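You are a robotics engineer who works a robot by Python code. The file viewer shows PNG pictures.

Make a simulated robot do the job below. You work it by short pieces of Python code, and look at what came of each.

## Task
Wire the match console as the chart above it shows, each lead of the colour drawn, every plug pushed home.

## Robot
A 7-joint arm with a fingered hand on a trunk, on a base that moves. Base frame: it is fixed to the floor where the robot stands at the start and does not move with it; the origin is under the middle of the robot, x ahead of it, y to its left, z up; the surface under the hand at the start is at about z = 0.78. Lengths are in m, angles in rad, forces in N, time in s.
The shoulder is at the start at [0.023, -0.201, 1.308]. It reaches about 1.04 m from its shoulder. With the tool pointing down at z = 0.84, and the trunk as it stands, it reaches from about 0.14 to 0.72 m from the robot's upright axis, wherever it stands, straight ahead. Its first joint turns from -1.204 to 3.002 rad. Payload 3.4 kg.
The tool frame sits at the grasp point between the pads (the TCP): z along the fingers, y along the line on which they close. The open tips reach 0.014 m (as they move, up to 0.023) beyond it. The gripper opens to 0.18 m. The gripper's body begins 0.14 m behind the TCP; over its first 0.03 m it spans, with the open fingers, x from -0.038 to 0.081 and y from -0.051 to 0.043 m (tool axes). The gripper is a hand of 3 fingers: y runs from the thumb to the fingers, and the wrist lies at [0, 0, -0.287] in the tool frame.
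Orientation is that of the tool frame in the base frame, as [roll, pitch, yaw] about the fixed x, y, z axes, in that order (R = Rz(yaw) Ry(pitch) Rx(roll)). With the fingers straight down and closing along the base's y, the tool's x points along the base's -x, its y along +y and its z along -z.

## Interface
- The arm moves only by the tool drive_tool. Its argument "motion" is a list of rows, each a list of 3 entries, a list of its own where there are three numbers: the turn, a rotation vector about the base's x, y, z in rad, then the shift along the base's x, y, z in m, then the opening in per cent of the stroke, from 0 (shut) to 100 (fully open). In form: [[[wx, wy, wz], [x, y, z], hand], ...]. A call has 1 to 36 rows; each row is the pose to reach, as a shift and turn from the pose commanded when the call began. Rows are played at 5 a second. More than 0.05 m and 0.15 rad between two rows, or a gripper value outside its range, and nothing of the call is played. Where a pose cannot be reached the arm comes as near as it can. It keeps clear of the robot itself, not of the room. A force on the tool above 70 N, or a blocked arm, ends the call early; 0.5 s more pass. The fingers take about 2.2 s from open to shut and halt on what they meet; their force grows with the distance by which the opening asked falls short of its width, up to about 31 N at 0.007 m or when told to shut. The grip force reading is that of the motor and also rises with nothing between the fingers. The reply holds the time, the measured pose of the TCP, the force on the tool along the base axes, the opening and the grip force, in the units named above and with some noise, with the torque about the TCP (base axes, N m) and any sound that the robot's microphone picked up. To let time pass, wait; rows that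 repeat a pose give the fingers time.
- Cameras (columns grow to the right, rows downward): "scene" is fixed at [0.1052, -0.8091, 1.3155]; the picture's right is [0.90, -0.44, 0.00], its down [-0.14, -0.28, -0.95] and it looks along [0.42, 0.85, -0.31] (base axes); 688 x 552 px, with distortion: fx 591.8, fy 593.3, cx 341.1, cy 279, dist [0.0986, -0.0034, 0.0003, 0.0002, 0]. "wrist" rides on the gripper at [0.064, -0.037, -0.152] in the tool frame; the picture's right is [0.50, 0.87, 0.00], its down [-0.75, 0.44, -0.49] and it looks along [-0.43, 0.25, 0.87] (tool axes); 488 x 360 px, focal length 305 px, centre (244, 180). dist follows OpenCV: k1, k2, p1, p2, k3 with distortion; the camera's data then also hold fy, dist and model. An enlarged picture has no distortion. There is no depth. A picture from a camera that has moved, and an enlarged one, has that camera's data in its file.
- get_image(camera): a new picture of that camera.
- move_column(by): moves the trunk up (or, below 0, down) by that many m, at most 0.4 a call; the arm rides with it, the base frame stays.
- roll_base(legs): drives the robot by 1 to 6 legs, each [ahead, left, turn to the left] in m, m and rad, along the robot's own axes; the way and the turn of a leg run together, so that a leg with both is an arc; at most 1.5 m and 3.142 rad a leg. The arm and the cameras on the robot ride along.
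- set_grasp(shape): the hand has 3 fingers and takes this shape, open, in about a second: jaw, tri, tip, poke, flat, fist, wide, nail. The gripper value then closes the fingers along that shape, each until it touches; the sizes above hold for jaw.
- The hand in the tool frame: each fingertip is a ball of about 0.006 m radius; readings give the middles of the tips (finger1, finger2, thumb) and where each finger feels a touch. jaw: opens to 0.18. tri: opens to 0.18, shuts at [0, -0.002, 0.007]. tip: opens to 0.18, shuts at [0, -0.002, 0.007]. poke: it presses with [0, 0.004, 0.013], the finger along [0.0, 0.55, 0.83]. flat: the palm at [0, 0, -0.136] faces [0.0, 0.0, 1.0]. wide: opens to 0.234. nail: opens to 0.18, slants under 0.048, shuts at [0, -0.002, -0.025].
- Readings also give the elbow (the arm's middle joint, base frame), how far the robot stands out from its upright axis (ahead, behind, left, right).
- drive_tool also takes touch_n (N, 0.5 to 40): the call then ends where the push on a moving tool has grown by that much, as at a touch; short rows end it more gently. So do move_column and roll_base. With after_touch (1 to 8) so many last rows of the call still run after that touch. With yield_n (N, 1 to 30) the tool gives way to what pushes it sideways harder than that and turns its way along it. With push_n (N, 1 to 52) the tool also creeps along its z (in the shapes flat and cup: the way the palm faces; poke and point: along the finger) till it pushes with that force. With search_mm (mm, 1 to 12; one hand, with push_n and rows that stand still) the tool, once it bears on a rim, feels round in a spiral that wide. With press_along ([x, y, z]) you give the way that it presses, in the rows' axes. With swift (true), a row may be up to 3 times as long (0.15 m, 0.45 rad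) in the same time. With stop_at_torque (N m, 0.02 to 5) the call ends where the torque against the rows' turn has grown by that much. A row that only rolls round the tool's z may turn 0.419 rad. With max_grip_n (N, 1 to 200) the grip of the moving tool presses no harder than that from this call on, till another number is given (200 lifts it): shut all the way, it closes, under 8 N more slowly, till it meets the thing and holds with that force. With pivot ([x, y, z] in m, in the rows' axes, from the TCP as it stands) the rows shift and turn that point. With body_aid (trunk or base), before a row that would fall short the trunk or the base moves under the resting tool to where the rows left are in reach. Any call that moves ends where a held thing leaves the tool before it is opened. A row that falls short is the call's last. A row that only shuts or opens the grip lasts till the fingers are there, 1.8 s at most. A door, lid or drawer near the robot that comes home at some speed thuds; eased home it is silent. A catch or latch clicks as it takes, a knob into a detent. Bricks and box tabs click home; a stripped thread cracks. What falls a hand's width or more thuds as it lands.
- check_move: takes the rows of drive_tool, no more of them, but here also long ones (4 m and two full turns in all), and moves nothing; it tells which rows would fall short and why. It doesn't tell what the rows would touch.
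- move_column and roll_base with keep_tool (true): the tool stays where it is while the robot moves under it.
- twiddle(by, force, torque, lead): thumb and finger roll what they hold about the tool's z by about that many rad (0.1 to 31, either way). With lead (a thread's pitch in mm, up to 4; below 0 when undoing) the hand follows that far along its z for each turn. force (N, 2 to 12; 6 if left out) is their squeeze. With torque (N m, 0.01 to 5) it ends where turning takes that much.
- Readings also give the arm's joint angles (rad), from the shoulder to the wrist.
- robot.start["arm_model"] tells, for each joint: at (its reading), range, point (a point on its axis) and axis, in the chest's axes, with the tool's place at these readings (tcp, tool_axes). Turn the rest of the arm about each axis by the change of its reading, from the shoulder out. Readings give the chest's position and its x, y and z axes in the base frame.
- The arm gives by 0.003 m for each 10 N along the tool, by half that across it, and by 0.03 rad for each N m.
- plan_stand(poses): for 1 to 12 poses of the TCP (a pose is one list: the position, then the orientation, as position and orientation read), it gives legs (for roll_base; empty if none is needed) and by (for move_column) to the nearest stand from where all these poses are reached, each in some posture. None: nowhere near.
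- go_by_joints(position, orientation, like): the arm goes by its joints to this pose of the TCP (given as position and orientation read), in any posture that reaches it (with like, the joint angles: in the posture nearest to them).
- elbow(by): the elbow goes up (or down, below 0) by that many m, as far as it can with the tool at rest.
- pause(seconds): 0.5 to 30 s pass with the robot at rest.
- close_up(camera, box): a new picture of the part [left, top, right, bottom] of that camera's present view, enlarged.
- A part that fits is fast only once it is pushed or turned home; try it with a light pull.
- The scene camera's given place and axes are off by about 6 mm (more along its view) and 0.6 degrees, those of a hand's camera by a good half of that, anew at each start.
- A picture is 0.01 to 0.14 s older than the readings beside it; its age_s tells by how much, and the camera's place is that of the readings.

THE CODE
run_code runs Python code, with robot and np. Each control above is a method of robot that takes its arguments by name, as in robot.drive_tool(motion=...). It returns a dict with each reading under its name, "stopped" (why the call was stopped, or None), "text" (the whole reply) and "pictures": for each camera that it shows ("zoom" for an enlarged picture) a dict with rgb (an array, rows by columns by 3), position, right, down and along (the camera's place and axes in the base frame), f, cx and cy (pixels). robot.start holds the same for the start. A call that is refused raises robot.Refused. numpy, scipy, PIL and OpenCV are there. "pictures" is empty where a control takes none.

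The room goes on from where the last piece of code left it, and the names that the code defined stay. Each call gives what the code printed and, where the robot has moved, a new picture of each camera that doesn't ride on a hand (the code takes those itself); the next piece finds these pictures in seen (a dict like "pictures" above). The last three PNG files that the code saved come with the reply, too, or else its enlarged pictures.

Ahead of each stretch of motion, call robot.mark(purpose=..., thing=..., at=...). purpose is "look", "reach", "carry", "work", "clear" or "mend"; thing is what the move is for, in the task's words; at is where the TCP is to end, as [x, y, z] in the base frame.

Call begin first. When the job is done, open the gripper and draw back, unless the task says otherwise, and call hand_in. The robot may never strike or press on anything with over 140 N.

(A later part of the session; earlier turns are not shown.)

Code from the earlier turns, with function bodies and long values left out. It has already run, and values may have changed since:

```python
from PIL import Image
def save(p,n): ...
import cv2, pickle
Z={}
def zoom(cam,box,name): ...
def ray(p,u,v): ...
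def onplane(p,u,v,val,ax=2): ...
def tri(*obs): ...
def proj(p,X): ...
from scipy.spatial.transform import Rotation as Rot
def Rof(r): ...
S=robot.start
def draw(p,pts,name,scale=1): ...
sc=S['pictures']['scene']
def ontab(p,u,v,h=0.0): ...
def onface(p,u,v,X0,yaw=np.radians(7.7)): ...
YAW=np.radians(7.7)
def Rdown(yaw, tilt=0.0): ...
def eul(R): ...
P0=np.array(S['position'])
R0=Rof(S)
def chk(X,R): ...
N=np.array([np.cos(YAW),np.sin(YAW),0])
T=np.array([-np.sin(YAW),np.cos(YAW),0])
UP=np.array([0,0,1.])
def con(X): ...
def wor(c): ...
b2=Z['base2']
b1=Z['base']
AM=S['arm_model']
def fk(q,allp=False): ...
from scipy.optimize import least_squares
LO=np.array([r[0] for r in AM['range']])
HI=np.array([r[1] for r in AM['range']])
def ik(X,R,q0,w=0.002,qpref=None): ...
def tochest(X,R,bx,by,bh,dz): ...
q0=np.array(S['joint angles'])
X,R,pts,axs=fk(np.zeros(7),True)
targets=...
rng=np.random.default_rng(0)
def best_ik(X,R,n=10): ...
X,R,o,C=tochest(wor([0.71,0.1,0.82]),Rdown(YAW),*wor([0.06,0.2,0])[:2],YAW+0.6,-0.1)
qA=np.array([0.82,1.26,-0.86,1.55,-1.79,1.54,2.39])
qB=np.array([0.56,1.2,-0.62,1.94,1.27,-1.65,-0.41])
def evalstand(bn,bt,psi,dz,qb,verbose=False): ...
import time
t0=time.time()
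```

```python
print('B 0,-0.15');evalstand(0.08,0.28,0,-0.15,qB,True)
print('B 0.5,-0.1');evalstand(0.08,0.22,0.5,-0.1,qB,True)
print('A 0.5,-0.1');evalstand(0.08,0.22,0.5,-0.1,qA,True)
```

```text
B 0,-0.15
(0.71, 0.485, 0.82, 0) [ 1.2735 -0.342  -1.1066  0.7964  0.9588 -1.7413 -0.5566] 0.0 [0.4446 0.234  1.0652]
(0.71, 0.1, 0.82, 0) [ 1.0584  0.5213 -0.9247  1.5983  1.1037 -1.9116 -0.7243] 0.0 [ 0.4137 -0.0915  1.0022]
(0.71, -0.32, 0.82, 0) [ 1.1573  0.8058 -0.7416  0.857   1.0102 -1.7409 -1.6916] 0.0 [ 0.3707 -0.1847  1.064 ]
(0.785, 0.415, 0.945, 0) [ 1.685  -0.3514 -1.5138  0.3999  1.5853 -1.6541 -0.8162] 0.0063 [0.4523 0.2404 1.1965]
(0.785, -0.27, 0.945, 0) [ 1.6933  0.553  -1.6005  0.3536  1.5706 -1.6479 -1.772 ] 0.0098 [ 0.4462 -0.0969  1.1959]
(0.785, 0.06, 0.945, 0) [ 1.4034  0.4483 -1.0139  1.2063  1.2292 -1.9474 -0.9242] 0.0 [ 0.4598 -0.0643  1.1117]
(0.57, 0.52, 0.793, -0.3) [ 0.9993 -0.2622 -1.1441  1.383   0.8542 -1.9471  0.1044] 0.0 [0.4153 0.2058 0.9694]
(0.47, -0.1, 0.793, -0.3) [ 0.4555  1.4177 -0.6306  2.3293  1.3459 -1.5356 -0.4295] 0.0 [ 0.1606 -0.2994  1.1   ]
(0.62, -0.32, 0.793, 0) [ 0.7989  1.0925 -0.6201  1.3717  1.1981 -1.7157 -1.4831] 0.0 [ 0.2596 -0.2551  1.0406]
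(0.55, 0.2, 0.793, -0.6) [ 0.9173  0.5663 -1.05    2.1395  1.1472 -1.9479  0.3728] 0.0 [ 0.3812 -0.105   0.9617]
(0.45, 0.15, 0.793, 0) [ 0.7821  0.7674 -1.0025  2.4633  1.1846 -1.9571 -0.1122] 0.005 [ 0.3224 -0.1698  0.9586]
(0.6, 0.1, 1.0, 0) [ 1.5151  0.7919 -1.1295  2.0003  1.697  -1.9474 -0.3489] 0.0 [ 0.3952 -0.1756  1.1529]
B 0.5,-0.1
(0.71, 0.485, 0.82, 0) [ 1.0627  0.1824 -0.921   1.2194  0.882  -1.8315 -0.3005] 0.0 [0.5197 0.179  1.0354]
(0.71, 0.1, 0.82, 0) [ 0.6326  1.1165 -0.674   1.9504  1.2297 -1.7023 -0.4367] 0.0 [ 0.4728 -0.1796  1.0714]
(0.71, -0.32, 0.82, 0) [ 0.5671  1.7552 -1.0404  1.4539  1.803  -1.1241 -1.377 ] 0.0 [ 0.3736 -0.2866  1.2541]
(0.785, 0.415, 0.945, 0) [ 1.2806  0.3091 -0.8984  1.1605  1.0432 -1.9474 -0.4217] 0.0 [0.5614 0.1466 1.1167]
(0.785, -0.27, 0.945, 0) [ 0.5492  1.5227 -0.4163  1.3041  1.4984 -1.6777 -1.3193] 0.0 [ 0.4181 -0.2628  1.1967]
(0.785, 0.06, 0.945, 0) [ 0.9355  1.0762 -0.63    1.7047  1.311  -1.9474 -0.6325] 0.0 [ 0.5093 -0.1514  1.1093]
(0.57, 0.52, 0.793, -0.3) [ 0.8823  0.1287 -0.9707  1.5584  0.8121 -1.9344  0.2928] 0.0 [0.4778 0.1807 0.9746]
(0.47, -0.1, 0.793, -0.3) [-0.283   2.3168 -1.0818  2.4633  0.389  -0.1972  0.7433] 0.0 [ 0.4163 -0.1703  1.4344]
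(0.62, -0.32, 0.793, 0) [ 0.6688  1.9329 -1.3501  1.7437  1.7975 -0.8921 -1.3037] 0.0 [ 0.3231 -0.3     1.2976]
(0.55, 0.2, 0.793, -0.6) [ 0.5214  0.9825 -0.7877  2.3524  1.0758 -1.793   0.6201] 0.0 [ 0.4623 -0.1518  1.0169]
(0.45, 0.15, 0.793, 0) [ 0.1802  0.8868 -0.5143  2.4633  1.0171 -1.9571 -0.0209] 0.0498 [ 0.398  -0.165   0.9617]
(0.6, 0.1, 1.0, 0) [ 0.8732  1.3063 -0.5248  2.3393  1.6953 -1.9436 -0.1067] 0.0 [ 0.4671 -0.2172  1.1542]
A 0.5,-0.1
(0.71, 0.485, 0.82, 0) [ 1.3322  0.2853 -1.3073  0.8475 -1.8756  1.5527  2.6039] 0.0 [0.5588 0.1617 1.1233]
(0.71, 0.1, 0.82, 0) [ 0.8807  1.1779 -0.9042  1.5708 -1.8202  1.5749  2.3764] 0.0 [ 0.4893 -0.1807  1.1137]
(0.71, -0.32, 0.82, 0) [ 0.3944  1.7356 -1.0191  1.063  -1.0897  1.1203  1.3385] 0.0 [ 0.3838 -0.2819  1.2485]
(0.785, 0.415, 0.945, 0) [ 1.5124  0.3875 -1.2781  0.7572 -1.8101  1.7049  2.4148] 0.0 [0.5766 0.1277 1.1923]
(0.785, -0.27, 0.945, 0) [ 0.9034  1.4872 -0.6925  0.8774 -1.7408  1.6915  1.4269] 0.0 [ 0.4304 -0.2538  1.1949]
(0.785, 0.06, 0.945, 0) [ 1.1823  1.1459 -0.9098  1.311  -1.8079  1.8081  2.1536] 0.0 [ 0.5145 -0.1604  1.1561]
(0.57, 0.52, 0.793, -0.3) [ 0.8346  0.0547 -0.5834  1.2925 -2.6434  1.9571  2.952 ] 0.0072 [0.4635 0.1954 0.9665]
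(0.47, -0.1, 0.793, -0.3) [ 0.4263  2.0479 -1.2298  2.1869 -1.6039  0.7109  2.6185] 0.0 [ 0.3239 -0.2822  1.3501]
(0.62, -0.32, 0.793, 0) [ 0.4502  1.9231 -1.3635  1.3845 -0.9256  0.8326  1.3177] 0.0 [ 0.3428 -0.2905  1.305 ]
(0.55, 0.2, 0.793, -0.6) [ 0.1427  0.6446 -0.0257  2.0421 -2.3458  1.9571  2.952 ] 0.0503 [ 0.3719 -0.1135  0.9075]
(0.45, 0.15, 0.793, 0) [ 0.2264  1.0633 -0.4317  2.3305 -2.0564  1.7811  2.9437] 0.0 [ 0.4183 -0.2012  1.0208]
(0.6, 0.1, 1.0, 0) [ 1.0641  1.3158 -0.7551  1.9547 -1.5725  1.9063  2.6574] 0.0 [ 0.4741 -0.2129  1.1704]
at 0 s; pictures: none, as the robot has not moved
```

```python
def topview(p,n0=0.22,n1=0.82,t0=-0.42,t1=0.62,res=0.001,h=0.004,zf=None):
    nn=np.arange(n1,n0,-res);tt=np.arange(t1,t0,-res)
    Tt,Nn=np.meshgrid(tt,nn);X=Nn[...,None]*N+Tt[...,None]*T
    X[...,2]=(0.7835+0.02*X[...,1] if zf is None else zf)+h
    d=X-p['position'];z=d@p['along'];x=d@p['right']/z;y=d@p['down']/z
    if 'dist' in p:
        k=p['dist'];r2=x*x+y*y;s=1+k[0]*r2+k[1]*r2*r2;x,y=x*s,y*s
    return cv2.remap(p['rgb'],(p['cx']+p['f']*x).astype('f4'),(p['cy']+p.get('fy',p['f'])*y).astype('f4'),cv2.INTER_CUBIC)
Image.fromarray(topview(sc)).save('top.png')
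def margin(n,t,z,dy,bn,bt,psi,dz,qb):
    X,R,o,C=tochest(wor([n,t,z]),Rdown(YAW+dy),*wor([bn,bt,0])[:2],YAW+psi,dz)
    q,e=ik(X,R,qb,w=0.01,qpref=qb);q,e=ik(X,R,q,w=1e-5)
    return q,e
for name,qb in (('A',np.array([0.8,1.3,-0.8,1.5,-1.6,1.4,2.0])),('B',np.array([0.7,1.2,-0.8,1.8,1.3,-1.5,-0.7]))):
  for psi,dz in ((0.25,-0.1),):
    print(name,psi,dz)
    for n,z,dy in ((0.71,0.82,0),(0.785,0.945,0),(0.5,0.793,-0.4),(0.6,1.05,0)):
        for t in (-0.4,-0.2,0,0.15):
            q,e=margin(n,t,z,dy,0.08,0,psi,dz,qb);print('  ',n,z,t,np.round(q,2),round(e,3))
```

```text
A 0.25 -0.1
   0.71 0.82 -0.4 [ 0.89  1.23 -0.87  1.24 -1.79  1.53  1.76] 0.0
   0.71 0.82 -0.2 [ 1.01  0.96 -0.96  1.41 -1.9   1.64  2.16] 0.0
   0.71 0.82 0 [ 1.15  0.57 -1.08  1.28 -1.99  1.69  2.42] 0.0
   0.71 0.82 0.15 [ 1.24  0.22 -1.14  0.96 -2.04  1.65  2.47] 0.0
   0.785 0.945 -0.4 [ 1.3   1.05 -0.93  0.92 -1.93  1.79  1.6 ] 0.0
   0.785 0.945 -0.2 [ 1.32  0.83 -0.99  1.1  -1.91  1.83  2.  ] 0.0
   0.785 0.945 0 [ 1.41  0.46 -1.08  0.96 -1.95  1.81  2.23] 0.0
   0.785 0.945 0.15 [ 1.5   0.07 -1.11  0.53 -2.01  1.72  2.22] 0.0
   0.5 0.793 -0.4 [ 0.65  1.76 -1.13  1.91 -1.58  1.07  2.42] 0.0
   0.5 0.793 -0.2 [ 0.52  1.24 -0.72  2.1  -1.91  1.56  2.94] 0.0
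   0.5 0.793 0 [ 0.51  0.57 -0.57  1.98 -2.29  1.96  2.95] 0.035
   0.5 0.793 0.15 [ 0.62  0.2  -0.67  1.71 -2.51  1.96  2.95] 0.052
   0.6 1.05 -0.4 [ 1.1   1.49 -0.71  1.62 -1.59  1.95  1.92] 0.0
   0.6 1.05 -0.2 [ 1.48  1.15 -1.11  1.78 -1.53  1.95  2.44] 0.0
   0.6 1.05 0 [ 1.54  0.67 -1.17  1.65 -1.58  1.95  2.78] 0.0
   0.6 1.05 0.15 [ 1.55  0.3  -1.17  1.36 -1.69  1.95  2.85] 0.0
B 0.25 -0.1
   0.71 0.82 -0.4 [ 0.77  1.23 -0.8   1.64  1.32 -1.57 -1.02] 0.0
   0.71 0.82 -0.2 [ 0.89  0.94 -0.91  1.79  1.21 -1.72 -0.64] 0.0
   0.71 0.82 0 [ 1.03  0.55 -1.05  1.65  1.12 -1.79 -0.39] 0.0
   0.71 0.82 0.15 [ 1.14  0.21 -1.15  1.34  1.07 -1.76 -0.33] 0.0
   0.785 0.945 -0.4 [ 1.16  1.04 -0.84  1.32  1.27 -1.86 -1.16] 0.0
   0.785 0.945 -0.2 [ 1.2   0.81 -0.91  1.5   1.27 -1.91 -0.77] 0.0
   0.785 0.945 0 [ 1.3   0.45 -1.03  1.35  1.22 -1.91 -0.54] 0.0
   0.785 0.945 0.15 [ 1.41  0.09 -1.12  0.96  1.18 -1.82 -0.53] 0.0
   0.5 0.793 -0.4 [ 0.62  1.8  -1.15  2.29  1.35 -1.05 -0.32] 0.0
   0.5 0.793 -0.2 [ 0.48  1.28 -0.84  2.46  1.13 -1.56  0.15] 0.0
   0.5 0.793 0 [ 0.7   0.65 -1.03  2.3   1.   -1.93  0.43] 0.0
   0.5 0.793 0.15 [ 0.85  0.29 -1.18  2.01  0.96 -1.95  0.54] 0.0
   0.6 1.05 -0.4 [ 0.95  1.53 -0.56  2.01  1.72 -1.92 -0.83] 0.0
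   0.6 1.05 -0.2 [ 1.44  1.18 -1.02  2.16  1.77 -1.95 -0.31] 0.0
   0.6 1.05 0 [ 1.52  0.7  -1.13  2.04  1.71 -1.95  0.03] 0.0
   0.6 1.05 0.15 [ 1.54  0.32 -1.18  1.76  1.6  -1.95  0.11] 0.0
at 0 s; pictures: top.png
```

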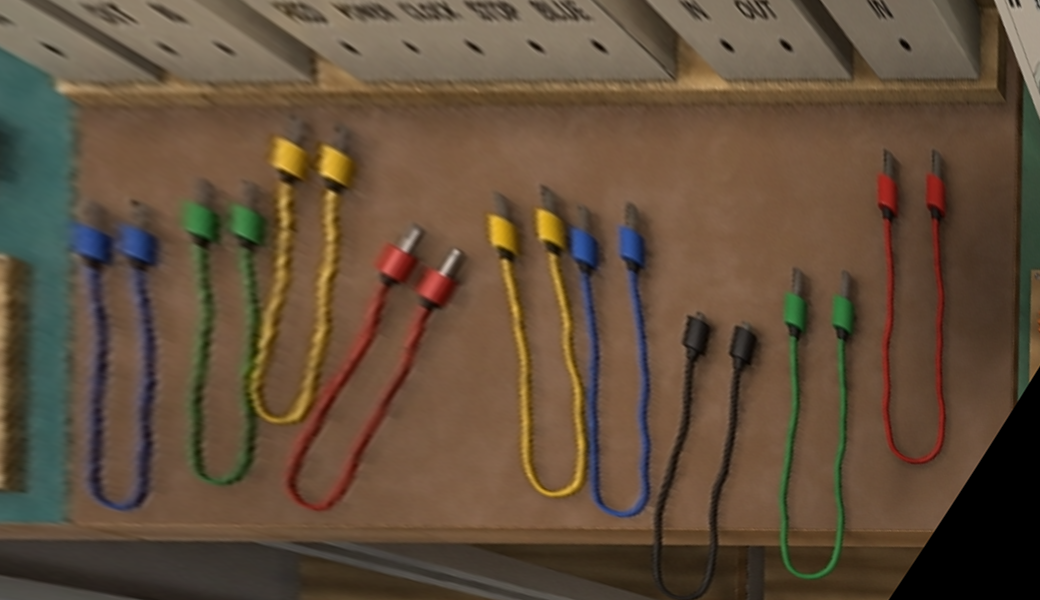

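```python
def Rlean(yaw,th):
    n=np.array([np.cos(yaw),np.sin(yaw),0]);y=-np.cos(th)*n-np.sin(th)*UP;z=np.sin(th)*n-np.cos(th)*UP
    return np.column_stack([np.cross(y,z),y,z])
TH=np.radians(55)
def solve(n,t,z,dy,bn,bt,psi,dz,qb,th=TH):
    X,R,o,C=tochest(wor([n,t,z]),Rlean(YAW+dy,th),*wor([bn,bt,0])[:2],YAW+psi,dz)
    q,e=ik(X,R,qb,w=0.01,qpref=qb);q,e=ik(X,R,q,w=1e-5)
    return q,e,con(o+C@fk(q,True)[2][3])
qL=np.array([0.3,1.1,-0.5,1.8,-1.2,1.0,0.7])
for bn,dz in ((-0.05,-0.15),(-0.05,-0.3)):
    print(bn,dz)
    for n,z,dy in ((0.71,0.82,0),(0.785,0.945,0),(0.48,0.793,-0.1),(0.6,1.05,0)):
        for t in (-0.55,-0.35,-0.15,0.05,0.25):
            q,e,el=solve(n,t,z,dy,bn,0,0,dz,qL);print('  ',n,z,t,np.round(q,2),round(e,3),np.round(el,2))
```

```text
-0.05 -0.15
   0.71 0.82 -0.55 [ 0.65  1.05 -0.57  1.09 -1.74  0.56 -0.31] 0.0 [ 0.12 -0.53  1.01]
   0.71 0.82 -0.35 [ 0.67  0.92 -0.61  1.54 -2.45  0.8   0.46] 0.0 [ 0.15 -0.5   0.98]
   0.71 0.82 -0.15 [ 0.85  0.64 -0.85  1.67 -2.8   1.11  0.83] 0.0 [ 0.23 -0.41  0.96]
   0.71 0.82 0.05 [ 1.25  0.28 -1.41  1.44 -2.8   1.23  1.29] 0.0 [ 0.33 -0.28  1.04]
   0.71 0.82 0.25 [ 1.31 -0.27 -1.47  0.83 -2.8   1.16  1.33] 0.0 [ 0.32 -0.07  1.06]
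   0.785 0.945 -0.55 [ 1.06  0.93 -0.66  0.86 -1.82  0.79 -0.35] 0.0 [ 0.2  -0.5   1.06]
   0.785 0.945 -0.35 [ 1.04  0.83 -0.72  1.32 -2.3   0.94  0.31] 0.0 [ 0.22 -0.47  1.04]
   0.785 0.945 -0.15 [ 1.13  0.55 -0.86  1.44 -2.62  1.16  0.67] 0.0 [ 0.29 -0.38  1.03]
   0.785 0.945 0.05 [ 1.28  0.18 -1.05  1.23 -2.77  1.26  0.9 ] 0.0 [ 0.34 -0.24  1.06]
   0.785 0.945 0.25 [ 1.46 -0.35 -1.2   0.55 -2.75  1.07  1.02] 0.007 [ 0.32 -0.04  1.13]
   0.48 0.793 -0.55 [-0.17  1.8  -0.73  1.8  -0.95 -0.36 -0.39] 0.0 [ 0.01 -0.58  1.22]
   0.48 0.793 -0.35 [-0.26  1.06  0.06  2.25 -2.76  0.96  0.83] 0.0 [-0.05 -0.54  0.97]
   0.48 0.793 -0.15 [ 1.73  0.6  -2.25  2.3  -2.81  1.48  2.15] 0.0 [ 0.31 -0.4   1.19]
   0.48 0.793 0.05 [ 1.33  0.23 -1.76  2.01 -2.8   1.79  1.87] 0.0 [ 0.34 -0.26  1.06]
   0.48 0.793 0.25 [ 1.26 -0.27 -1.68  1.46 -2.8   1.76  1.78] 0.0 [ 0.32 -0.07  1.04]
   0.6 1.05 -0.55 [ 0.52  1.51 -0.3   1.56 -1.63  0.82  0.  ] 0.0 [ 0.02 -0.59  1.14]
   0.6 1.05 -0.35 [ 0.85  1.2  -0.44  1.96 -2.16  1.23  0.55] 0.0 [ 0.11 -0.56  1.08]
   0.6 1.05 -0.15 [ 1.15  0.76 -0.74  2.08 -2.47  1.63  0.87] 0.0 [ 0.25 -0.45  1.06]
   0.6 1.05 0.05 [ 1.37  0.3  -1.04  1.87 -2.64  1.8   1.11] 0.0 [ 0.34 -0.29  1.09]
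   0.6 1.05 0.25 [ 1.53 -0.18 -1.21  1.36 -2.68  1.72  1.25] 0.0 [ 0.35 -0.1   1.15]
-0.05 -0.3
   0.71 0.82 -0.55 [ 0.86  1.13 -0.54  1.21 -1.84  0.84 -0.16] 0.0 [ 0.13 -0.54  0.91]
   0.71 0.82 -0.35 [ 0.91  0.98 -0.61  1.62 -2.3   1.06  0.43] 0.0 [ 0.17 -0.51  0.89]
   0.71 0.82 -0.15 [ 1.07  0.66 -0.8   1.74 -2.61  1.34  0.75] 0.0 [ 0.26 -0.42  0.87]
   0.71 0.82 0.05 [ 1.25  0.25 -1.04  1.55 -2.78  1.48  0.98] 0.0 [ 0.34 -0.27  0.9 ]
   0.71 0.82 0.25 [ 1.43 -0.23 -1.22  0.98 -2.79  1.37  1.13] 0.0 [ 0.34 -0.08  0.96]
   0.785 0.945 -0.55 [ 1.36  0.92 -0.69  0.83 -1.92  1.03 -0.3 ] 0.0 [ 0.22 -0.5   0.98]
   0.785 0.945 -0.35 [ 1.31  0.82 -0.74  1.28 -2.22  1.16  0.25] 0.0 [ 0.25 -0.47  0.96]
   0.785 0.945 -0.15 [ 1.4   0.54 -0.88  1.38 -2.45  1.32  0.61] 0.0 [ 0.31 -0.38  0.97]
   0.785 0.945 0.05 [ 1.54  0.16 -1.06  1.16 -2.57  1.37  0.83] 0.0 [ 0.36 -0.24  1.01]
   0.785 0.945 0.25 [ 1.72 -0.35 -1.24  0.5  -2.48  1.15  0.91] 0.011 [ 0.32 -0.04  1.07]
   0.48 0.793 -0.55 [-0.36  0.95  0.79  1.93 -2.04  1.09 -0.01] 0.0 [-0.08 -0.53  0.81]
   0.48 0.793 -0.35 [ 0.41  1.58 -0.4   2.36 -2.41  1.02  1.15] 0.0 [ 0.   -0.59  1.01]
   0.48 0.793 -0.15 [ 0.94  0.83 -0.86  2.46 -2.69  1.8   1.19] 0.0 [ 0.21 -0.47  0.86]
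   0.48 0.793 0.05 [ 1.48  0.26 -1.47  2.12 -2.57  1.95  1.7 ] 0.0 [ 0.35 -0.27  0.97]
   0.48 0.793 0.25 [ 1.42 -0.25 -1.43  1.58 -2.72  1.95  1.61] 0.0 [ 0.33 -0.08  0.95]
   0.6 1.05 -0.55 [ 1.14  1.3  -0.39  1.42 -1.81  1.33 -0.05] 0.0 [ 0.09 -0.57  0.99]
   0.6 1.05 -0.35 [ 1.3   1.09 -0.53  1.8  -2.05  1.53  0.44] 0.0 [ 0.17 -0.54  0.98]
   0.6 1.05 -0.15 [ 1.53  0.71 -0.78  1.89 -2.25  1.76  0.81] 0.0 [ 0.28 -0.43  1.01]
   0.6 1.05 0.05 [ 1.69  0.27 -1.02  1.68 -2.38  1.84  1.07] 0.0 [ 0.35 -0.28  1.07]
   0.6 1.05 0.25 [ 1.84 -0.21 -1.15  1.16 -2.44  1.72  1.15] 0.0 [ 0.33 -0.09  1.11]
at 0 s; pictures: none, as the robot has not moved
```

```python
LOG=[]
class St: pass
st=St(); st.P=P0.copy(); st.R=R0.copy(); st.g=100; st.r=S
def brief(r):
    print('t',r['t'],'stop',r['stopped'],'con',con(r['position']),'F(n,t,z)',con(r['force']).round(1),'w',r['gripper_width'],'ff',r['finger_force'],'q',np.round(r['joint angles'],2))
def mark(purpose,thing,at): robot.mark(purpose=purpose,thing=thing,at=[float(a) for a in at])
def smooth(k,n): s=k/n; return s*s*(3-2*s)
mark('reach','blue lead',P0+[0.03,0.12,-0.08])
n=10
rows=[[[0,0,0],list(np.array([0.03,0.12,-0.08])*smooth(k,n)),100-84*k/n] for k in range(1,n+1)]
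print(robot.check_move(motion=rows)['text'])
r=robot.drive_tool(motion=rows); print(r['text']); st.r=r
def snap(cam='wrist',name=None):
    r=robot.get_image(camera=cam);p=r['pictures'][cam]
    if name: Z[name]=p; save(p,name+'.png')
    return p
p=snap('wrist','wa'); LOG.append((r,p))
zoom('scene',[370,10,630,230],'chart')
u,v=proj(sc,r['position']); p=zoom('scene',[u-120,v-190,u+120,v+30],'hand')
draw(p,[np.array(r['position'])+Rof(r)@np.array(t) for t in r['fingertips']],'hand.png')
```

```text
every row is in reach
fingertips at the last pose, as now bent (base frame): [[0.299, -0.166, 1.132], [0.465, -0.166, 1.132], [0.382, -0.31, 1.132]]
t: 3.5
position: [0.3819, -0.2146, 1.1387]
orientation: [3.141, -0.001, 3.14]
force: [-0.1, 1.2, 0.1]
ft_torque: [-0.03, -0.01, -0.01]
gripper_width: 0.0274
finger_force: 0.1
shape: jaw
fingertips: [[0.0173, 0.0102, 0.0077], [-0.0184, 0.01, 0.0081], [-0.0004, -0.0215, 0.0072]]
joint angles: [-0.396, 2.363, 0.431, 2.108, -0.97, 1.147, 2.314]
elbow: [0.1644, -0.4606, 1.556]
joints allow a turn about the tool's z of: [0.873, -5.411]
trunk travel left (down, up): [-0.414, 0.128]
robot x, y, heading: [0.0, -0.0006, -0.001]
stands out: [0.484, 0.256, 0.239, 0.554]
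chest position: [0.0063, -0.0055, 1.3084]
chest axes: [[0.9999, 0.0001, -0.0127], [0.0, 1.0, 0.0045], [0.0127, -0.0045, 0.9999]]
chart (548, 688, 3) 1505.0 -51.1 669.4
hand (548, 688, 3) 1497.3 368.2 557.2
at 3 s; pictures: scene, wa.png, chart.png, hand.png
```

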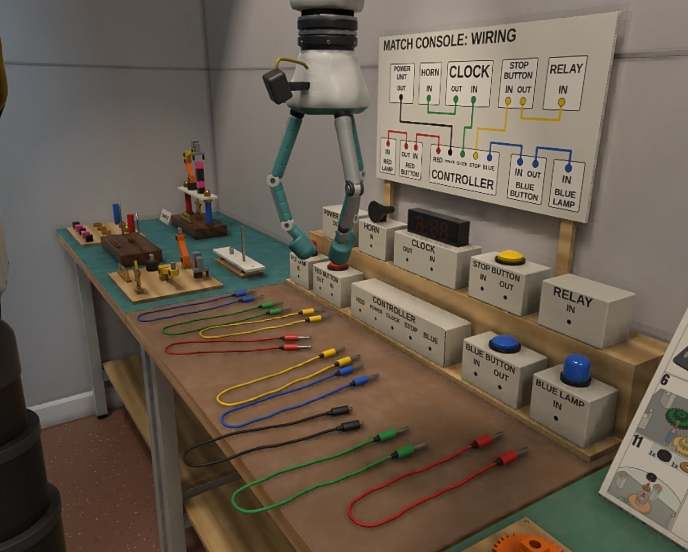

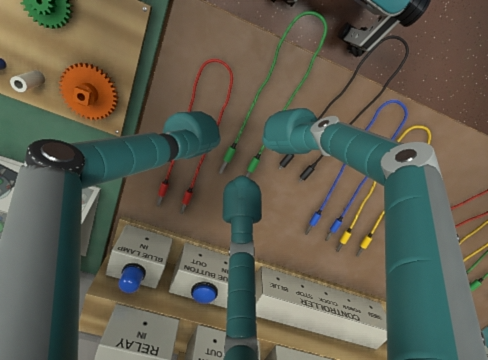

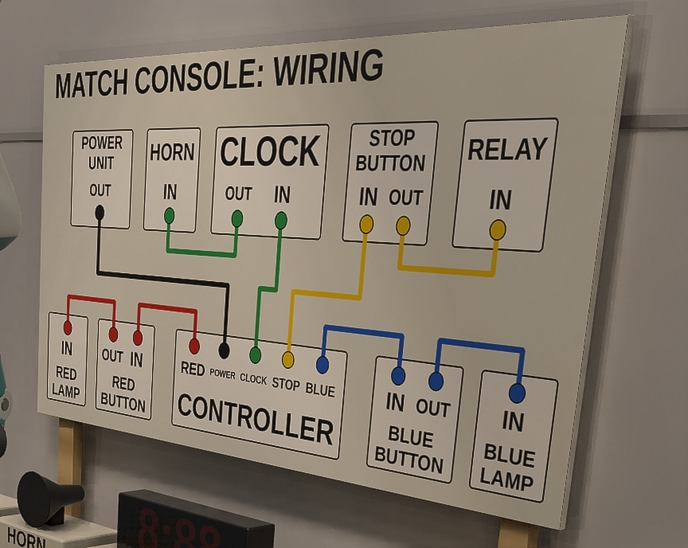

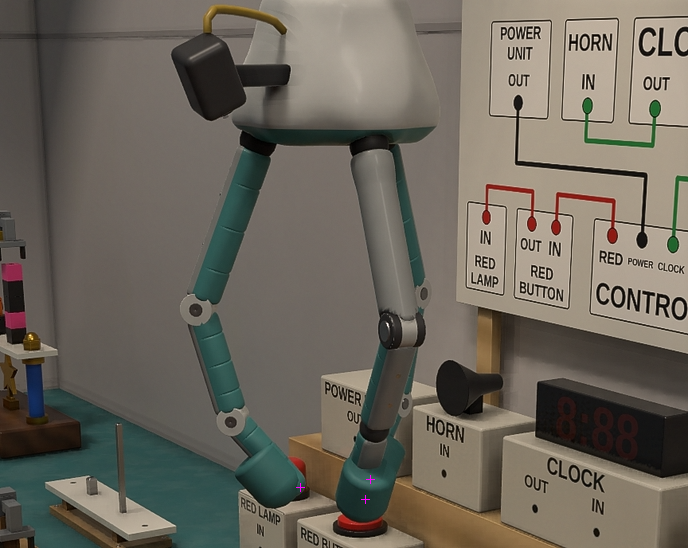

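```python
r=st.r;Pm=np.array(r['position']);Rm=Rof(r)
tips=[Pm+Rm@np.array(t) for t in r['fingertips']]
u,v=proj(sc,tips[0]); p=zoom('scene',[u-70,v-85,u+55,v+15],'f1'); draw(p,tips,'f1.png')
p=zoom('wrist',[150,90,340,240],'f2'); draw(p,tips,'f2.png',2)
rad=Rm@np.array([0.866,0.5,0]);nz=Rm@np.array([-0.5,0.866,0])
def prof(p,u,v):
    o,d=ray(p,u,v);X=o+d*((Pm-o)@nz)/(d@nz);return np.array([(X-Pm)@rad,(X-Pm)@Rm[:,2]])
h=Z['hand']
for n_,uv in dict(base=(257,143),pip=(197,309),dip=(231,421),tipend=(304,487),capout=(236,474),capbot=(275,505),capin=(272,443)).items(): print(n_,prof(h,*uv))
```

```text
f1 (548, 688, 3) 3262.5 533.8 617.2
f2 (360, 488, 3) 733.0 241.6 216.0
base [ 0.0363 -0.1436]
pip [ 0.0645 -0.0729]
dip [ 0.0508 -0.0227]
tipend [0.0181 0.0074]
capout [0.0492 0.002 ]
capbot [0.0316 0.0163]
capin [ 0.0324 -0.0129]
at 3 s; pictures: f1.png, f2.png
```

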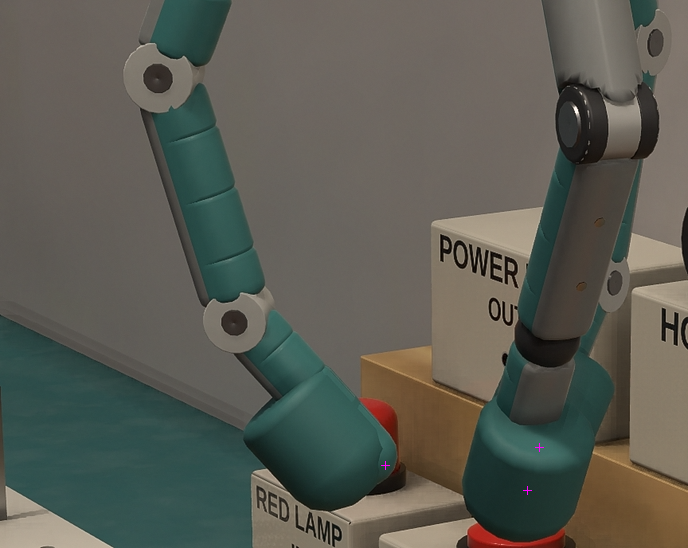

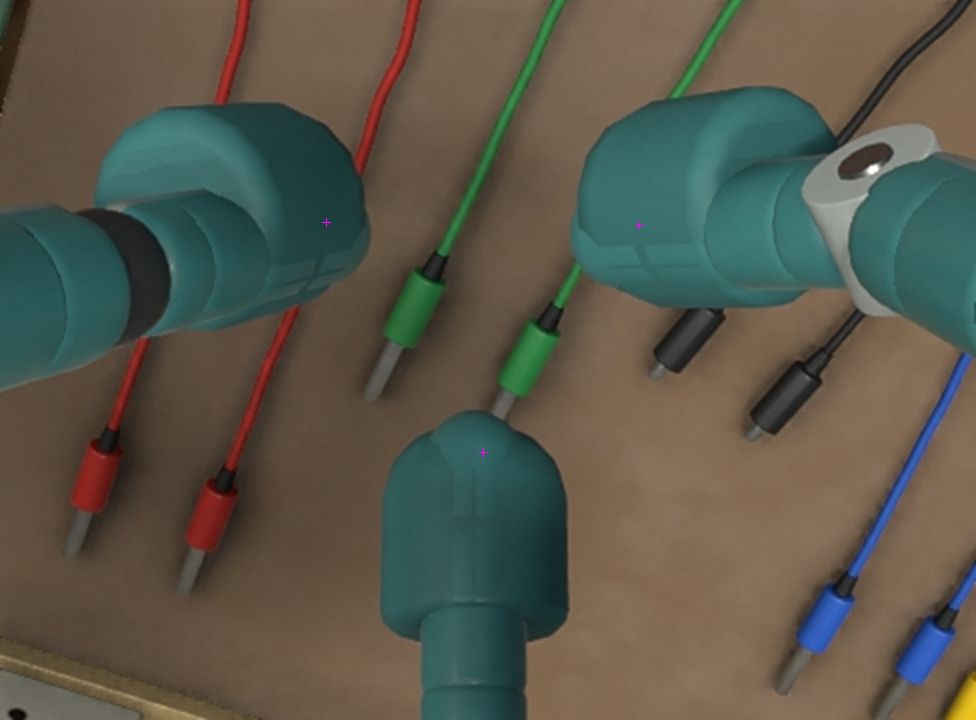

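```python
TH=np.radians(50)
RZ=Rot.from_euler('z',-2*np.pi/3).as_matrix()
def Rg(dy=0,th=None): return Rlean(YAW+dy,TH if th is None else th)@RZ
def solve(n,t,z,dy,bn,bt,psi,dz,qb):
    X,R,o,C=tochest(wor([n,t,z]),Rg(dy),*wor([bn,bt,0])[:2],YAW+psi,dz)
    q,e=ik(X,R,qb,w=0.01,qpref=qb);q,e=ik(X,R,q,w=1e-5)
    return q,e,con(o+C@fk(q,True)[2][3])
qL=np.array([0.6,1.0,-0.6,1.8,0.7,-1.0,1.5])
for bn,dz,psi in ((-0.03,-0.1,0),(-0.03,-0.2,0)):
    print(bn,dz,psi)
    for n,z,dy in ((0.71,0.82,0),(0.785,0.945,0),(0.48,0.793,-0.1),(0.6,1.05,0),(0.55,0.793,-0.9),(0.55,0.793,0.9)):
        for t in (-0.55,-0.3,-0.05,0.2):
            q,e,el=solve(n,t,z,dy,bn,0,psi,dz,qL);print('  ',n,z,dy,t,np.round(q,2),round(e,3),np.round(el,2))
```

```text
-0.03 -0.1 0
   0.71 0.82 0 -0.55 [ 0.51  1.   -0.56  1.43  0.87 -0.66  1.32] 0.0 [ 0.12 -0.52  1.03]
   0.71 0.82 0 -0.3 [ 0.48  0.7  -0.65  1.74  0.28 -1.    1.79] 0.0 [ 0.16 -0.43  0.95]
   0.71 0.82 0 -0.05 [ 0.63  0.28 -0.93  1.63 -0.04 -1.25  2.02] 0.0 [ 0.23 -0.28  0.91]
   0.71 0.82 0 0.2 [ 0.84 -0.22 -1.2   1.06 -0.12 -1.25  2.29] 0.0 [ 0.28 -0.09  0.97]
   0.785 0.945 0 -0.55 [ 0.88  0.88 -0.58  1.25  0.94 -0.92  1.16] 0.0 [ 0.21 -0.49  1.06]
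   0.785 0.945 0 -0.3 [ 0.83  0.66 -0.71  1.62  0.48 -1.15  1.69] 0.0 [ 0.24 -0.42  1.01]
   0.785 0.945 0 -0.05 [ 0.93  0.24 -0.92  1.51  0.18 -1.35  1.94] 0.0 [ 0.31 -0.27  0.99]
   0.785 0.945 0 0.2 [ 1.14 -0.28 -1.16  0.89  0.13 -1.25  2.18] 0.0 [ 0.33 -0.07  1.07]
   0.48 0.793 -0.1 -0.55 [ 1.68  1.69 -2.48  1.85 -0.37 -0.29  2.95] 0.0 [-0.03 -0.59  1.18]
   0.48 0.793 -0.1 -0.3 [-0.25  0.72 -0.35  2.3  -0.11 -1.11  1.95] 0.0 [-0.05 -0.45  0.91]
   0.48 0.793 -0.1 -0.05 [ 0.2   0.35 -1.04  2.13 -0.46 -1.56  2.18] 0.0 [ 0.08 -0.31  0.85]
   0.48 0.793 -0.1 0.2 [ 0.46 -0.17 -1.35  1.57 -0.47 -1.7   2.42] 0.0 [ 0.16 -0.11  0.87]
   0.6 1.05 0 -0.55 [ 0.21  1.13  0.17  1.95  1.02 -1.23  1.33] 0.0 [ 0.06 -0.55  1.06]
   0.6 1.05 0 -0.3 [ 0.67  1.01 -0.54  2.31  0.65 -1.47  1.94] 0.0 [ 0.15 -0.52  1.05]
   0.6 1.05 0 -0.05 [ 0.91  0.35 -0.92  2.19  0.24 -1.92  2.08] 0.0 [ 0.3  -0.31  0.99]
   0.6 1.05 0 0.2 [ 1.03 -0.22 -1.13  1.64  0.04 -1.9   2.21] 0.0 [ 0.32 -0.09  1.03]
   0.55 0.793 -0.9 -0.55 [ 0.16  0.79 -0.39  1.81 -0.07 -1.42  2.44] 0.0 [ 0.06 -0.47  0.94]
   0.55 0.793 -0.9 -0.3 [ 0.37  0.44 -0.78  1.85 -0.33 -1.83  2.57] 0.0 [ 0.14 -0.34  0.88]
   0.55 0.793 -0.9 -0.05 [ 0.47 -0.12 -0.94  1.43 -0.59 -1.95  2.64] 0.0 [ 0.18 -0.13  0.88]
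   0.55 0.793 -0.9 0.2 [ 0.74 -0.35 -1.32  1.12 -0.16 -1.95  2.95] 0.072 [ 0.23 -0.04  0.95]
   0.55 0.793 0.9 -0.55 [ 0.41  0.91  0.08  1.07  1.62 -1.47 -0.28] 0.0 [ 0.11 -0.51  1.01]
   0.55 0.793 0.9 -0.3 [ 0.13  1.03 -0.26  1.86  1.53 -0.89  0.36] 0.0 [ 0.05 -0.53  1.01]
   0.55 0.793 0.9 -0.05 [ 0.47  0.81 -0.9   2.07  0.78 -0.79  1.14] 0.0 [ 0.14 -0.46  0.96]
   0.55 0.793 0.9 0.2 [ 0.59  0.24 -1.12  1.81  0.36 -0.99  1.41] 0.0 [ 0.21 -0.27  0.9 ]
-0.03 -0.2 0
   0.71 0.82 0 -0.55 [ 0.6   1.08 -0.51  1.55  0.94 -0.84  1.34] 0.0 [ 0.13 -0.53  0.96]
   0.71 0.82 0 -0.3 [ 0.63  0.77 -0.65  1.88  0.42 -1.19  1.79] 0.0 [ 0.18 -0.46  0.89]
   0.71 0.82 0 -0.05 [ 0.77  0.3  -0.92  1.77  0.09 -1.46  1.99] 0.0 [ 0.27 -0.29  0.85]
   0.71 0.82 0 0.2 [ 0.96 -0.21 -1.15  1.22 -0.02 -1.44  2.21] 0.0 [ 0.3  -0.09  0.9 ]
   0.785 0.945 0 -0.55 [ 1.04  0.89 -0.57  1.28  0.96 -1.1   1.16] 0.0 [ 0.23 -0.49  1.  ]
   0.785 0.945 0 -0.3 [ 0.99  0.67 -0.71  1.66  0.6  -1.32  1.66] 0.0 [ 0.27 -0.43  0.96]
   0.785 0.945 0 -0.05 [ 1.09  0.24 -0.91  1.55  0.31 -1.5   1.91] 0.0 [ 0.34 -0.27  0.95]
   0.785 0.945 0 0.2 [ 1.28 -0.29 -1.11  0.95  0.24 -1.38  2.12] 0.0 [ 0.34 -0.07  1.02]
   0.48 0.793 -0.1 -0.55 [-0.31  0.7   0.51  2.19  0.73 -1.16  1.22] 0.0 [-0.07 -0.46  0.83]
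   0.48 0.793 -0.1 -0.3 [ 1.78  1.36 -2.52  2.46 -0.03 -1.1   2.87] 0.007 [ 0.1  -0.57  1.1 ]
   0.48 0.793 -0.1 -0.05 [ 0.38  0.32 -1.06  2.31 -0.34 -1.85  2.1 ] 0.0 [ 0.14 -0.29  0.76]
   0.48 0.793 -0.1 0.2 [ 0.59 -0.22 -1.33  1.71 -0.38 -1.91  2.32] 0.0 [ 0.2  -0.09  0.8 ]
   0.6 1.05 0 -0.55 [ 0.71  1.52 -0.39  1.91  1.31 -1.07  1.46] 0.0 [ 0.04 -0.59  1.1 ]
   0.6 1.05 0 -0.3 [ 0.97  0.99 -0.55  2.28  0.86 -1.65  1.92] 0.0 [ 0.19 -0.51  1.  ]
   0.6 1.05 0 -0.05 [ 1.3   0.46 -1.04  2.2   0.63 -1.95  2.3 ] 0.0 [ 0.34 -0.35  1.02]
   0.6 1.05 0 0.2 [ 1.42 -0.14 -1.23  1.67  0.49 -1.95  2.43] 0.0 [ 0.37 -0.12  1.06]
   0.55 0.793 -0.9 -0.55 [ 0.26  0.88 -0.35  1.97  0.08 -1.61  2.37] 0.0 [ 0.09 -0.49  0.87]
   0.55 0.793 -0.9 -0.3 [ 0.4   0.24 -0.55  1.95 -0.49 -1.95  2.2 ] 0.0 [ 0.16 -0.28  0.77]
   0.55 0.793 -0.9 -0.05 [ 0.45 -0.32 -0.69  1.52 -0.9  -1.95  2.29] 0.0 [ 0.17 -0.06  0.79]
   0.55 0.793 -0.9 0.2 [ 0.89 -0.35 -1.33  1.15 -0.05 -1.96  2.95] 0.085 [ 0.27 -0.04  0.89]
   0.55 0.793 0.9 -0.55 [ 0.41  0.99  0.15  1.25  1.66 -1.56 -0.09] 0.0 [ 0.1  -0.53  0.93]
   0.55 0.793 0.9 -0.3 [ 0.17  1.09 -0.12  1.99  1.56 -1.02  0.52] 0.0 [ 0.05 -0.54  0.94]
   0.55 0.793 0.9 -0.05 [ 0.59  0.85 -0.82  2.21  0.89 -0.97  1.22] 0.0 [ 0.16 -0.48  0.89]
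   0.55 0.793 0.9 0.2 [ 0.74  0.25 -1.1   1.96  0.47 -1.18  1.49] 0.0 [ 0.26 -0.27  0.83]
at 3 s; pictures: none, as the robot has not moved
```

```python
qn=np.array(st.r['joint angles'])
qT,e,el=solve(0.55,-0.011,0.87,0,0.0,0.2,0,-0.1,qL);print(qT,e,el)
_,_,o,C=tochest([0,0,0],np.eye(3),*wor([0,0.2,0])[:2],YAW,0)
for s in np.linspace(0,1,9):
    X,R,pts,axs=fk(qn+(qT-qn)*s,True);print(round(s,2),con(o+C@X).round(2),con(o+C@pts[5]).round(2),con(o+C@pts[3]).round(2))
```

```text
[ 0.1728  0.7742 -0.6686  2.3811  0.0115 -1.3828  2.0203] 1.7081553965424002e-11 [ 0.0954 -0.2569  0.9275]
0.0 [ 0.38 -0.01  1.14] [ 0.38 -0.01  1.43] [ 0.16 -0.26  1.56]
0.12 [0.42 0.04 1.15] [ 0.37 -0.07  1.41] [ 0.13 -0.32  1.51]
0.25 [0.47 0.06 1.19] [ 0.36 -0.12  1.38] [ 0.09 -0.36  1.45]
0.38 [0.53 0.04 1.23] [ 0.35 -0.16  1.34] [ 0.07 -0.38  1.38]
0.5 [ 0.58 -0.01  1.25] [ 0.34 -0.17  1.29] [ 0.06 -0.39  1.3 ]
0.62 [ 0.61 -0.07  1.22] [ 0.33 -0.16  1.24] [ 0.05 -0.38  1.22]
0.75 [ 0.61 -0.1   1.15] [ 0.33 -0.12  1.2 ] [ 0.06 -0.35  1.15]
0.88 [ 0.59 -0.08  1.05] [ 0.33 -0.07  1.17] [ 0.07 -0.31  1.08]
1.0 [ 0.55 -0.01  0.97] [ 0.33 -0.01  1.15] [ 0.1  -0.26  1.03]
at 3 s; pictures: none, as the robot has not moved
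```

```python
PIN=np.array([-0.0065,-0.00375,0.0077])   # pinch centre (thumb + finger 2) in the tool frame
def tcp_for(c,R): return wor(c)-R@PIN
R1=Rg(0);X1=tcp_for([0.55,-0.011,0.86],R1)
mark('reach','blue lead',X1)
r=robot.roll_base(legs=[[-0.043,0.198,YAW]]);print(r['text']);st.r=r
LOG.append((r,snap('wrist','wb')))
bx,by,bh=r['robot x, y, heading']
qT,e,el=solve(0.55,-0.011,0.86,0,*con([bx,by,0])[:2],bh-YAW,-0.08,qL);print(qT,e,el)
try:
    r=robot.go_by_joints(position=list(X1+[0,0,0.08]),orientation=eul(R1),like=list(qT));print(r['text']);st.r=r
    LOG.append((r,snap('wrist','wc')))
    r=robot.move_column(by=-0.08);print(r['text']);st.r=r
    LOG.append((r,snap('wrist','wd')))
except robot.Refused as e: print('refused',e)
```

```text
t: 5.7
position: [0.3512, 0.0348, 1.1397]
orientation: [-3.141, -0.003, -3.009]
force: [-0.1, 0.5, -0.1]
ft_torque: [-0.01, 0.01, -0.03]
gripper_width: 0.0275
finger_force: 0.1
shape: jaw
fingertips: [[0.0173, 0.0102, 0.0077], [-0.0184, 0.01, 0.0081], [-0.0004, -0.0215, 0.0072]]
joint angles: [-0.396, 2.367, 0.433, 2.108, -0.97, 1.147, 2.316]
elbow: [0.1692, -0.2397, 1.557]
trunk travel left (down, up): [-0.415, 0.127]
robot x, y, heading: [-0.0537, 0.1942, 0.129]
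stands out: [0.484, 0.286, 0.269, 0.553]
chest position: [-0.0491, 0.1909, 1.3087]
chest axes: [[0.9909, 0.1342, -0.0128], [-0.1342, 0.9909, 0.0039], [0.0132, -0.0021, 0.9999]]
[ 0.1909  0.7247 -0.6817  2.256  -0.0041 -1.2957  1.9953] 1.5399441646131585e-11 [ 0.0728 -0.2429  0.9365]
t: 10.1
position: [0.5445, 0.0623, 0.9513]
orientation: [2.607, -0.725, 0.862]
force: [0.1, 0.3, -0.3]
ft_torque: [-0.01, -0.01, -0.01]
gripper_width: 0.0276
finger_force: 0.1
shape: jaw
fingertips: [[0.0173, 0.0102, 0.0077], [-0.0184, 0.01, 0.0081], [-0.0004, -0.0215, 0.0072]]
joint angles: [0.187, 0.695, -0.644, 2.279, 0.005, -1.34, 1.957]
elbow: [0.105, -0.2184, 1.0118]
trunk travel left (down, up): [-0.415, 0.127]
robot x, y, heading: [-0.0536, 0.194, 0.129]
stands out: [0.604, 0.287, 0.269, 0.52]
chest position: [-0.0494, 0.1904, 1.3088]
chest axes: [[0.9909, 0.1342, -0.0125], [-0.1341, 0.991, 0.0041], [0.0129, -0.0024, 0.9999]]
t: 11.8
position: [0.5446, 0.0628, 0.8706]
orientation: [2.607, -0.725, 0.862]
force: [0.0, -0.4, 0.6]
ft_torque: [-0.01, -0.03, 0.0]
gripper_width: 0.0276
finger_force: 0.0
shape: jaw
fingertips: [[0.0173, 0.0102, 0.0077], [-0.0184, 0.01, 0.0081], [-0.0004, -0.0215, 0.0072]]
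joint angles: [0.049, 0.19, -0.283, 2.29, -0.098, -1.41, 1.389]
elbow: [0.0457, -0.061, 0.8488]
trunk travel left (down, up): [-0.335, 0.207]
robot x, y, heading: [-0.0536, 0.1941, 0.129]
stands out: [0.604, 0.287, 0.269, 0.335]
chest position: [-0.0393, 0.1939, 1.2282]
chest axes: [[0.9899, 0.1341, -0.047], [-0.1341, 0.991, 0.0032], [0.047, 0.0032, 0.9989]]
at 12 s; pictures: scene, wb.png, wc.png, wd.png
```

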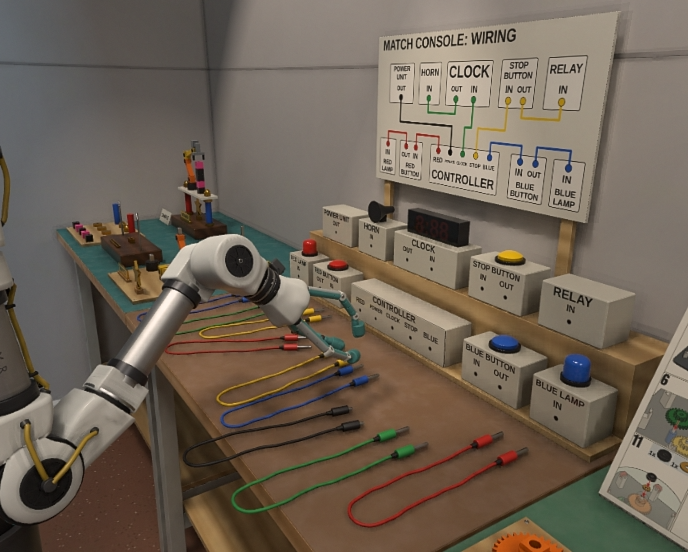

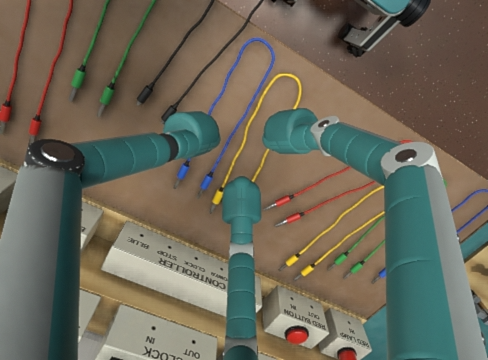

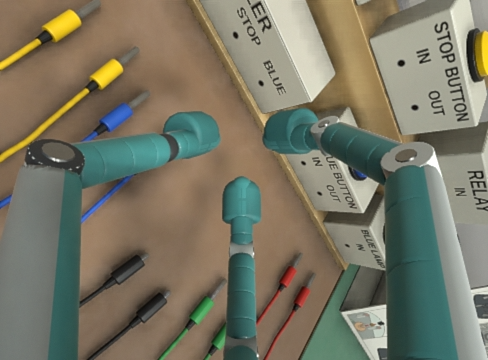

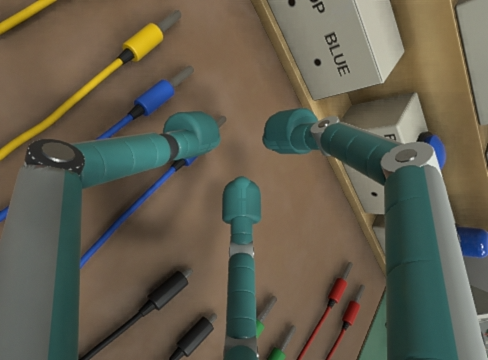

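```python
SK=dict(rl=(0,.485),rbo=(0,.376),rbi=(0,.321),cred=(0,.204),cpow=(0,.145),cclk=(0,.086),cstop=(0,.027),cblue=(0,-.032),bbi=(0,-.152),bbo=(0,-.206),bl=(0,-.319),
        pow=(1,.415),horn=(1,.265),clko=(1,.133),clki=(1,.055),sti=(1,-.085),sto=(1,-.138),relay=(1,-.269))
SP={k:wor([(0.7255,0.7996)[u],t,(0.8215,0.9465)[u]+0.016*t]) for k,(u,t) in SK.items()}
def czoom(cam,X,half,ref=None):
    if cam=='scene': u,v=proj(sc,X);W,H=688,552
    else: u,v=proj(ref,X);W,H=488,360
    hw=half*W/H
    u=min(max(u,hw),W-hw);v=min(max(v,half),H-half)
    return robot.close_up(camera=cam,box=[float(u-hw),float(v-half),float(u+hw),float(v+half)])['pictures']['zoom']
def blob(p,X,rad=0.0034,search=0.008,dbg=False):
    u,v=proj(p,X);dist=(np.array(X)-p['position'])@p['along'];rp=rad*p['f']/dist;sp=search*p['f']/dist+2*rp
    g=p['rgb'].astype(float).mean(2);H,W=g.shape
    x0,x1,y0,y1=int(max(u-sp,0)),int(min(u+sp+1,W)),int(max(v-sp,0)),int(min(v+sp+1,H))
    if x1-x0<4 or y1-y0<4: return None
    sub=g[y0:y1,x0:x1];bg=np.percentile(sub,70);lo=sub.min()
    if lo>0.7*bg: return None
    n_,lab,stt,cen=cv2.connectedComponentsWithStats((sub<(bg+lo)/2).astype('u1'))
    best=None
    for i in range(1,n_):
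        a=stt[i,4]/(np.pi*rp*rp)
        if a<0.2 or a>1.5 or stt[i,0]==0 or stt[i,1]==0 or stt[i,0]+stt[i,2]>=x1-x0 or stt[i,1]+stt[i,3]>=y1-y0: continue
        d=np.hypot(cen[i,0]+x0+.5-u,cen[i,1]+y0+.5-v)
        if best is None or d<best[0]: best=(d,i,a)
    if best is None: return None
    m=cv2.dilate((lab==best[1]).astype('u1'),np.ones((3,3),'u1'))>0
    w=np.clip((bg-sub)/(bg-lo),0,0.8)*m;yy,xx=np.mgrid[y0:y1,x0:x1]
    return np.array([(w*xx).sum()/w.sum()+.5,(w*yy).sum()/w.sum()+.5]),best[2]
OBS=[]  # (cam, picture, name, uv, sigma_px, id)
tiles=[]
for k in SK:
    p=czoom('scene',SP[k],46);b=blob(p,SP[k])
    if b is None: print(k,'none');continue
    OBS.append(('scene',p,k,b[0],0.7,'s'));print(k,(b[0]-proj(p,SP[k])).round(1),round(b[1],2))
    u,v=b[0].astype(int);im=p['rgb'].copy();cv2.drawMarker(im,(u,v),(255,0,255),cv2.MARKER_CROSS,5,1);tiles.append(im[v-50:v+50,u-50:u+50])
Image.fromarray(np.hstack(tiles)).save('t1.png')
WP=[('w3',Z['w3']),('wa',Z['wa']),('wb',Z['wb']),('wc',Z['wc']),('wd',Z['wd'])]
ims=[]
for nme,p in WP:
    im=cv2.resize(p['rgb'],None,fx=1.5,fy=1.5)
    for k in SK:
        u,v=proj(p,SP[k])
        if not(0<u<488 and 0<v<360): continue
        b=blob(p,SP[k],search=0.009)
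        if b is None: continue
        print(nme,k,b[0].round(1),(b[0]-proj(p,SP[k])).round(1),round(b[1],2))
        cv2.circle(im,tuple((b[0]*1.5).astype(int)),6,(255,0,255),1);cv2.putText(im,k,tuple((b[0]*1.5+6).astype(int)),0,0.4,(255,255,0))
    ims.append(im)
Image.fromarray(np.vstack([np.hstack(ims[:2]),np.hstack(ims[2:4])])).save('t2.png')
```

```text
rl [ 1.2 -1.6] 0.53
rbo [-0.4 -6.6] 0.27
rbi none
cred [ 1.2 -2.4] 0.62
cpow [ 0.6 -2.9] 0.5
cclk [ 0.3 -3.3] 0.68
cstop [-0.1 -3.7] 0.71
cblue [ 0. -4.] 0.74
bbi [ 1.  -3.5] 0.81
bbo [ 5.2 -1.4] 0.86
bl [ 1.9 -4. ] 0.94
pow [-1.1 -0.3] 0.47
horn [-0.3 -1.5] 0.68
clko [-0.5 -3.2] 0.73
clki [ 0.3 -3.9] 0.77
sti [ 0.6 -5.9] 0.86
sto [ 7.1 -4.6] 0.9
relay [ 9.4 -6. ] 1.01
w3 rbi [478.2 280.8] [ 0.6 -0.1] 0.47
w3 cred [414.3 260.8] [-0.  -0.2] 0.51
w3 cpow [381.5 250.5] [0.4 0.1] 0.44
w3 cclk [347.8 240. ] [0.7 0.3] 0.61
w3 cstop [313. 229.] [0.8 0.4] 0.59
w3 cblue [277.3 217.9] [0.9 0.5] 0.63
w3 bbi [201.2 194. ] [0.6 0.6] 0.6
w3 bbo [164.7 182.6] [-0.4  0.4] 0.53
w3 bl [ 88.4 158.7] [0.5 0.9] 0.61
w3 clki [326.6 344.2] [ 1.1 -0.5] 0.73
w3 sti [232.1 318.9] [1.6 0.2] 0.73
w3 sto [192.7 308.4] [-0.1  0.1] 0.89
w3 relay [ 94.9 282.2] [-0.2  0.7] 0.83
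wa cred [370.9 307.1] [0.4 1.3] 0.73
wa cpow [348.9 300.3] [0.7 1.4] 0.56
wa cclk [326.  293.5] [0.7 1.5] 0.55
wa cstop [302.5 286.3] [0.8 1.6] 0.93
wa cblue [278.1 278.8] [0.8 1.7] 0.64
wa bbi [225.7 262.9] [0.4 1.8] 0.6
wa bbo [200.4 255.1] [-0.4  1.6] 0.59
wa bl [147.1 238.9] [0.1 2. ] 0.77
wa sto [214.9 341.1] [-0.1  1.7] 0.95
wa relay [145.2 323.6] [-0.5  2.1] 0.87
wb rl [349.1 322.6] [1.2 0.4] 0.61
wb rbo [311.8 306.9] [1.7 0.8] 0.71
wb rbi [292.  298.5] [2.  0.9] 0.55
wb cpow [221.7 269. ] [1.6 1. ] 0.61
wb cclk [196.3 258.4] [1.6 1.1] 0.7
wb cstop [169.7 247.3] [1.6 1.3] 0.56
wb cblue [141.8 235.4] [1.5 1.2] 0.64
wb clko [193.7 342. ] [2.8 0.3] 0.83
wb clki [153.6 328.3] [2.5 0.6] 0.69
wc cstop [235.6  35.3] [-2.9 -6.8] 0.81
wc cblue [261.1  83.4] [-2.2 -5.8] 0.63
wc bbi [303.5 163.2] [-0.7 -3.5] 0.62
wc bbo [319.7 193.6] [ 0.3 -2. ] 0.46
wc bl [347.3 245.6] [ 0.8 -1.3] 0.5
wc sti [401.3  63.3] [-2.3 -6.5] 1.07
wc sto [414.9 107.6] [-0.7 -3.7] 0.96
wd cblue [317.6  62.4] [-1.2 -6.4] 0.96
wd bbo [374.3 194.3] [ 1.8 -2.1] 0.68
at 12 s; pictures: t1.png, t2.png
```

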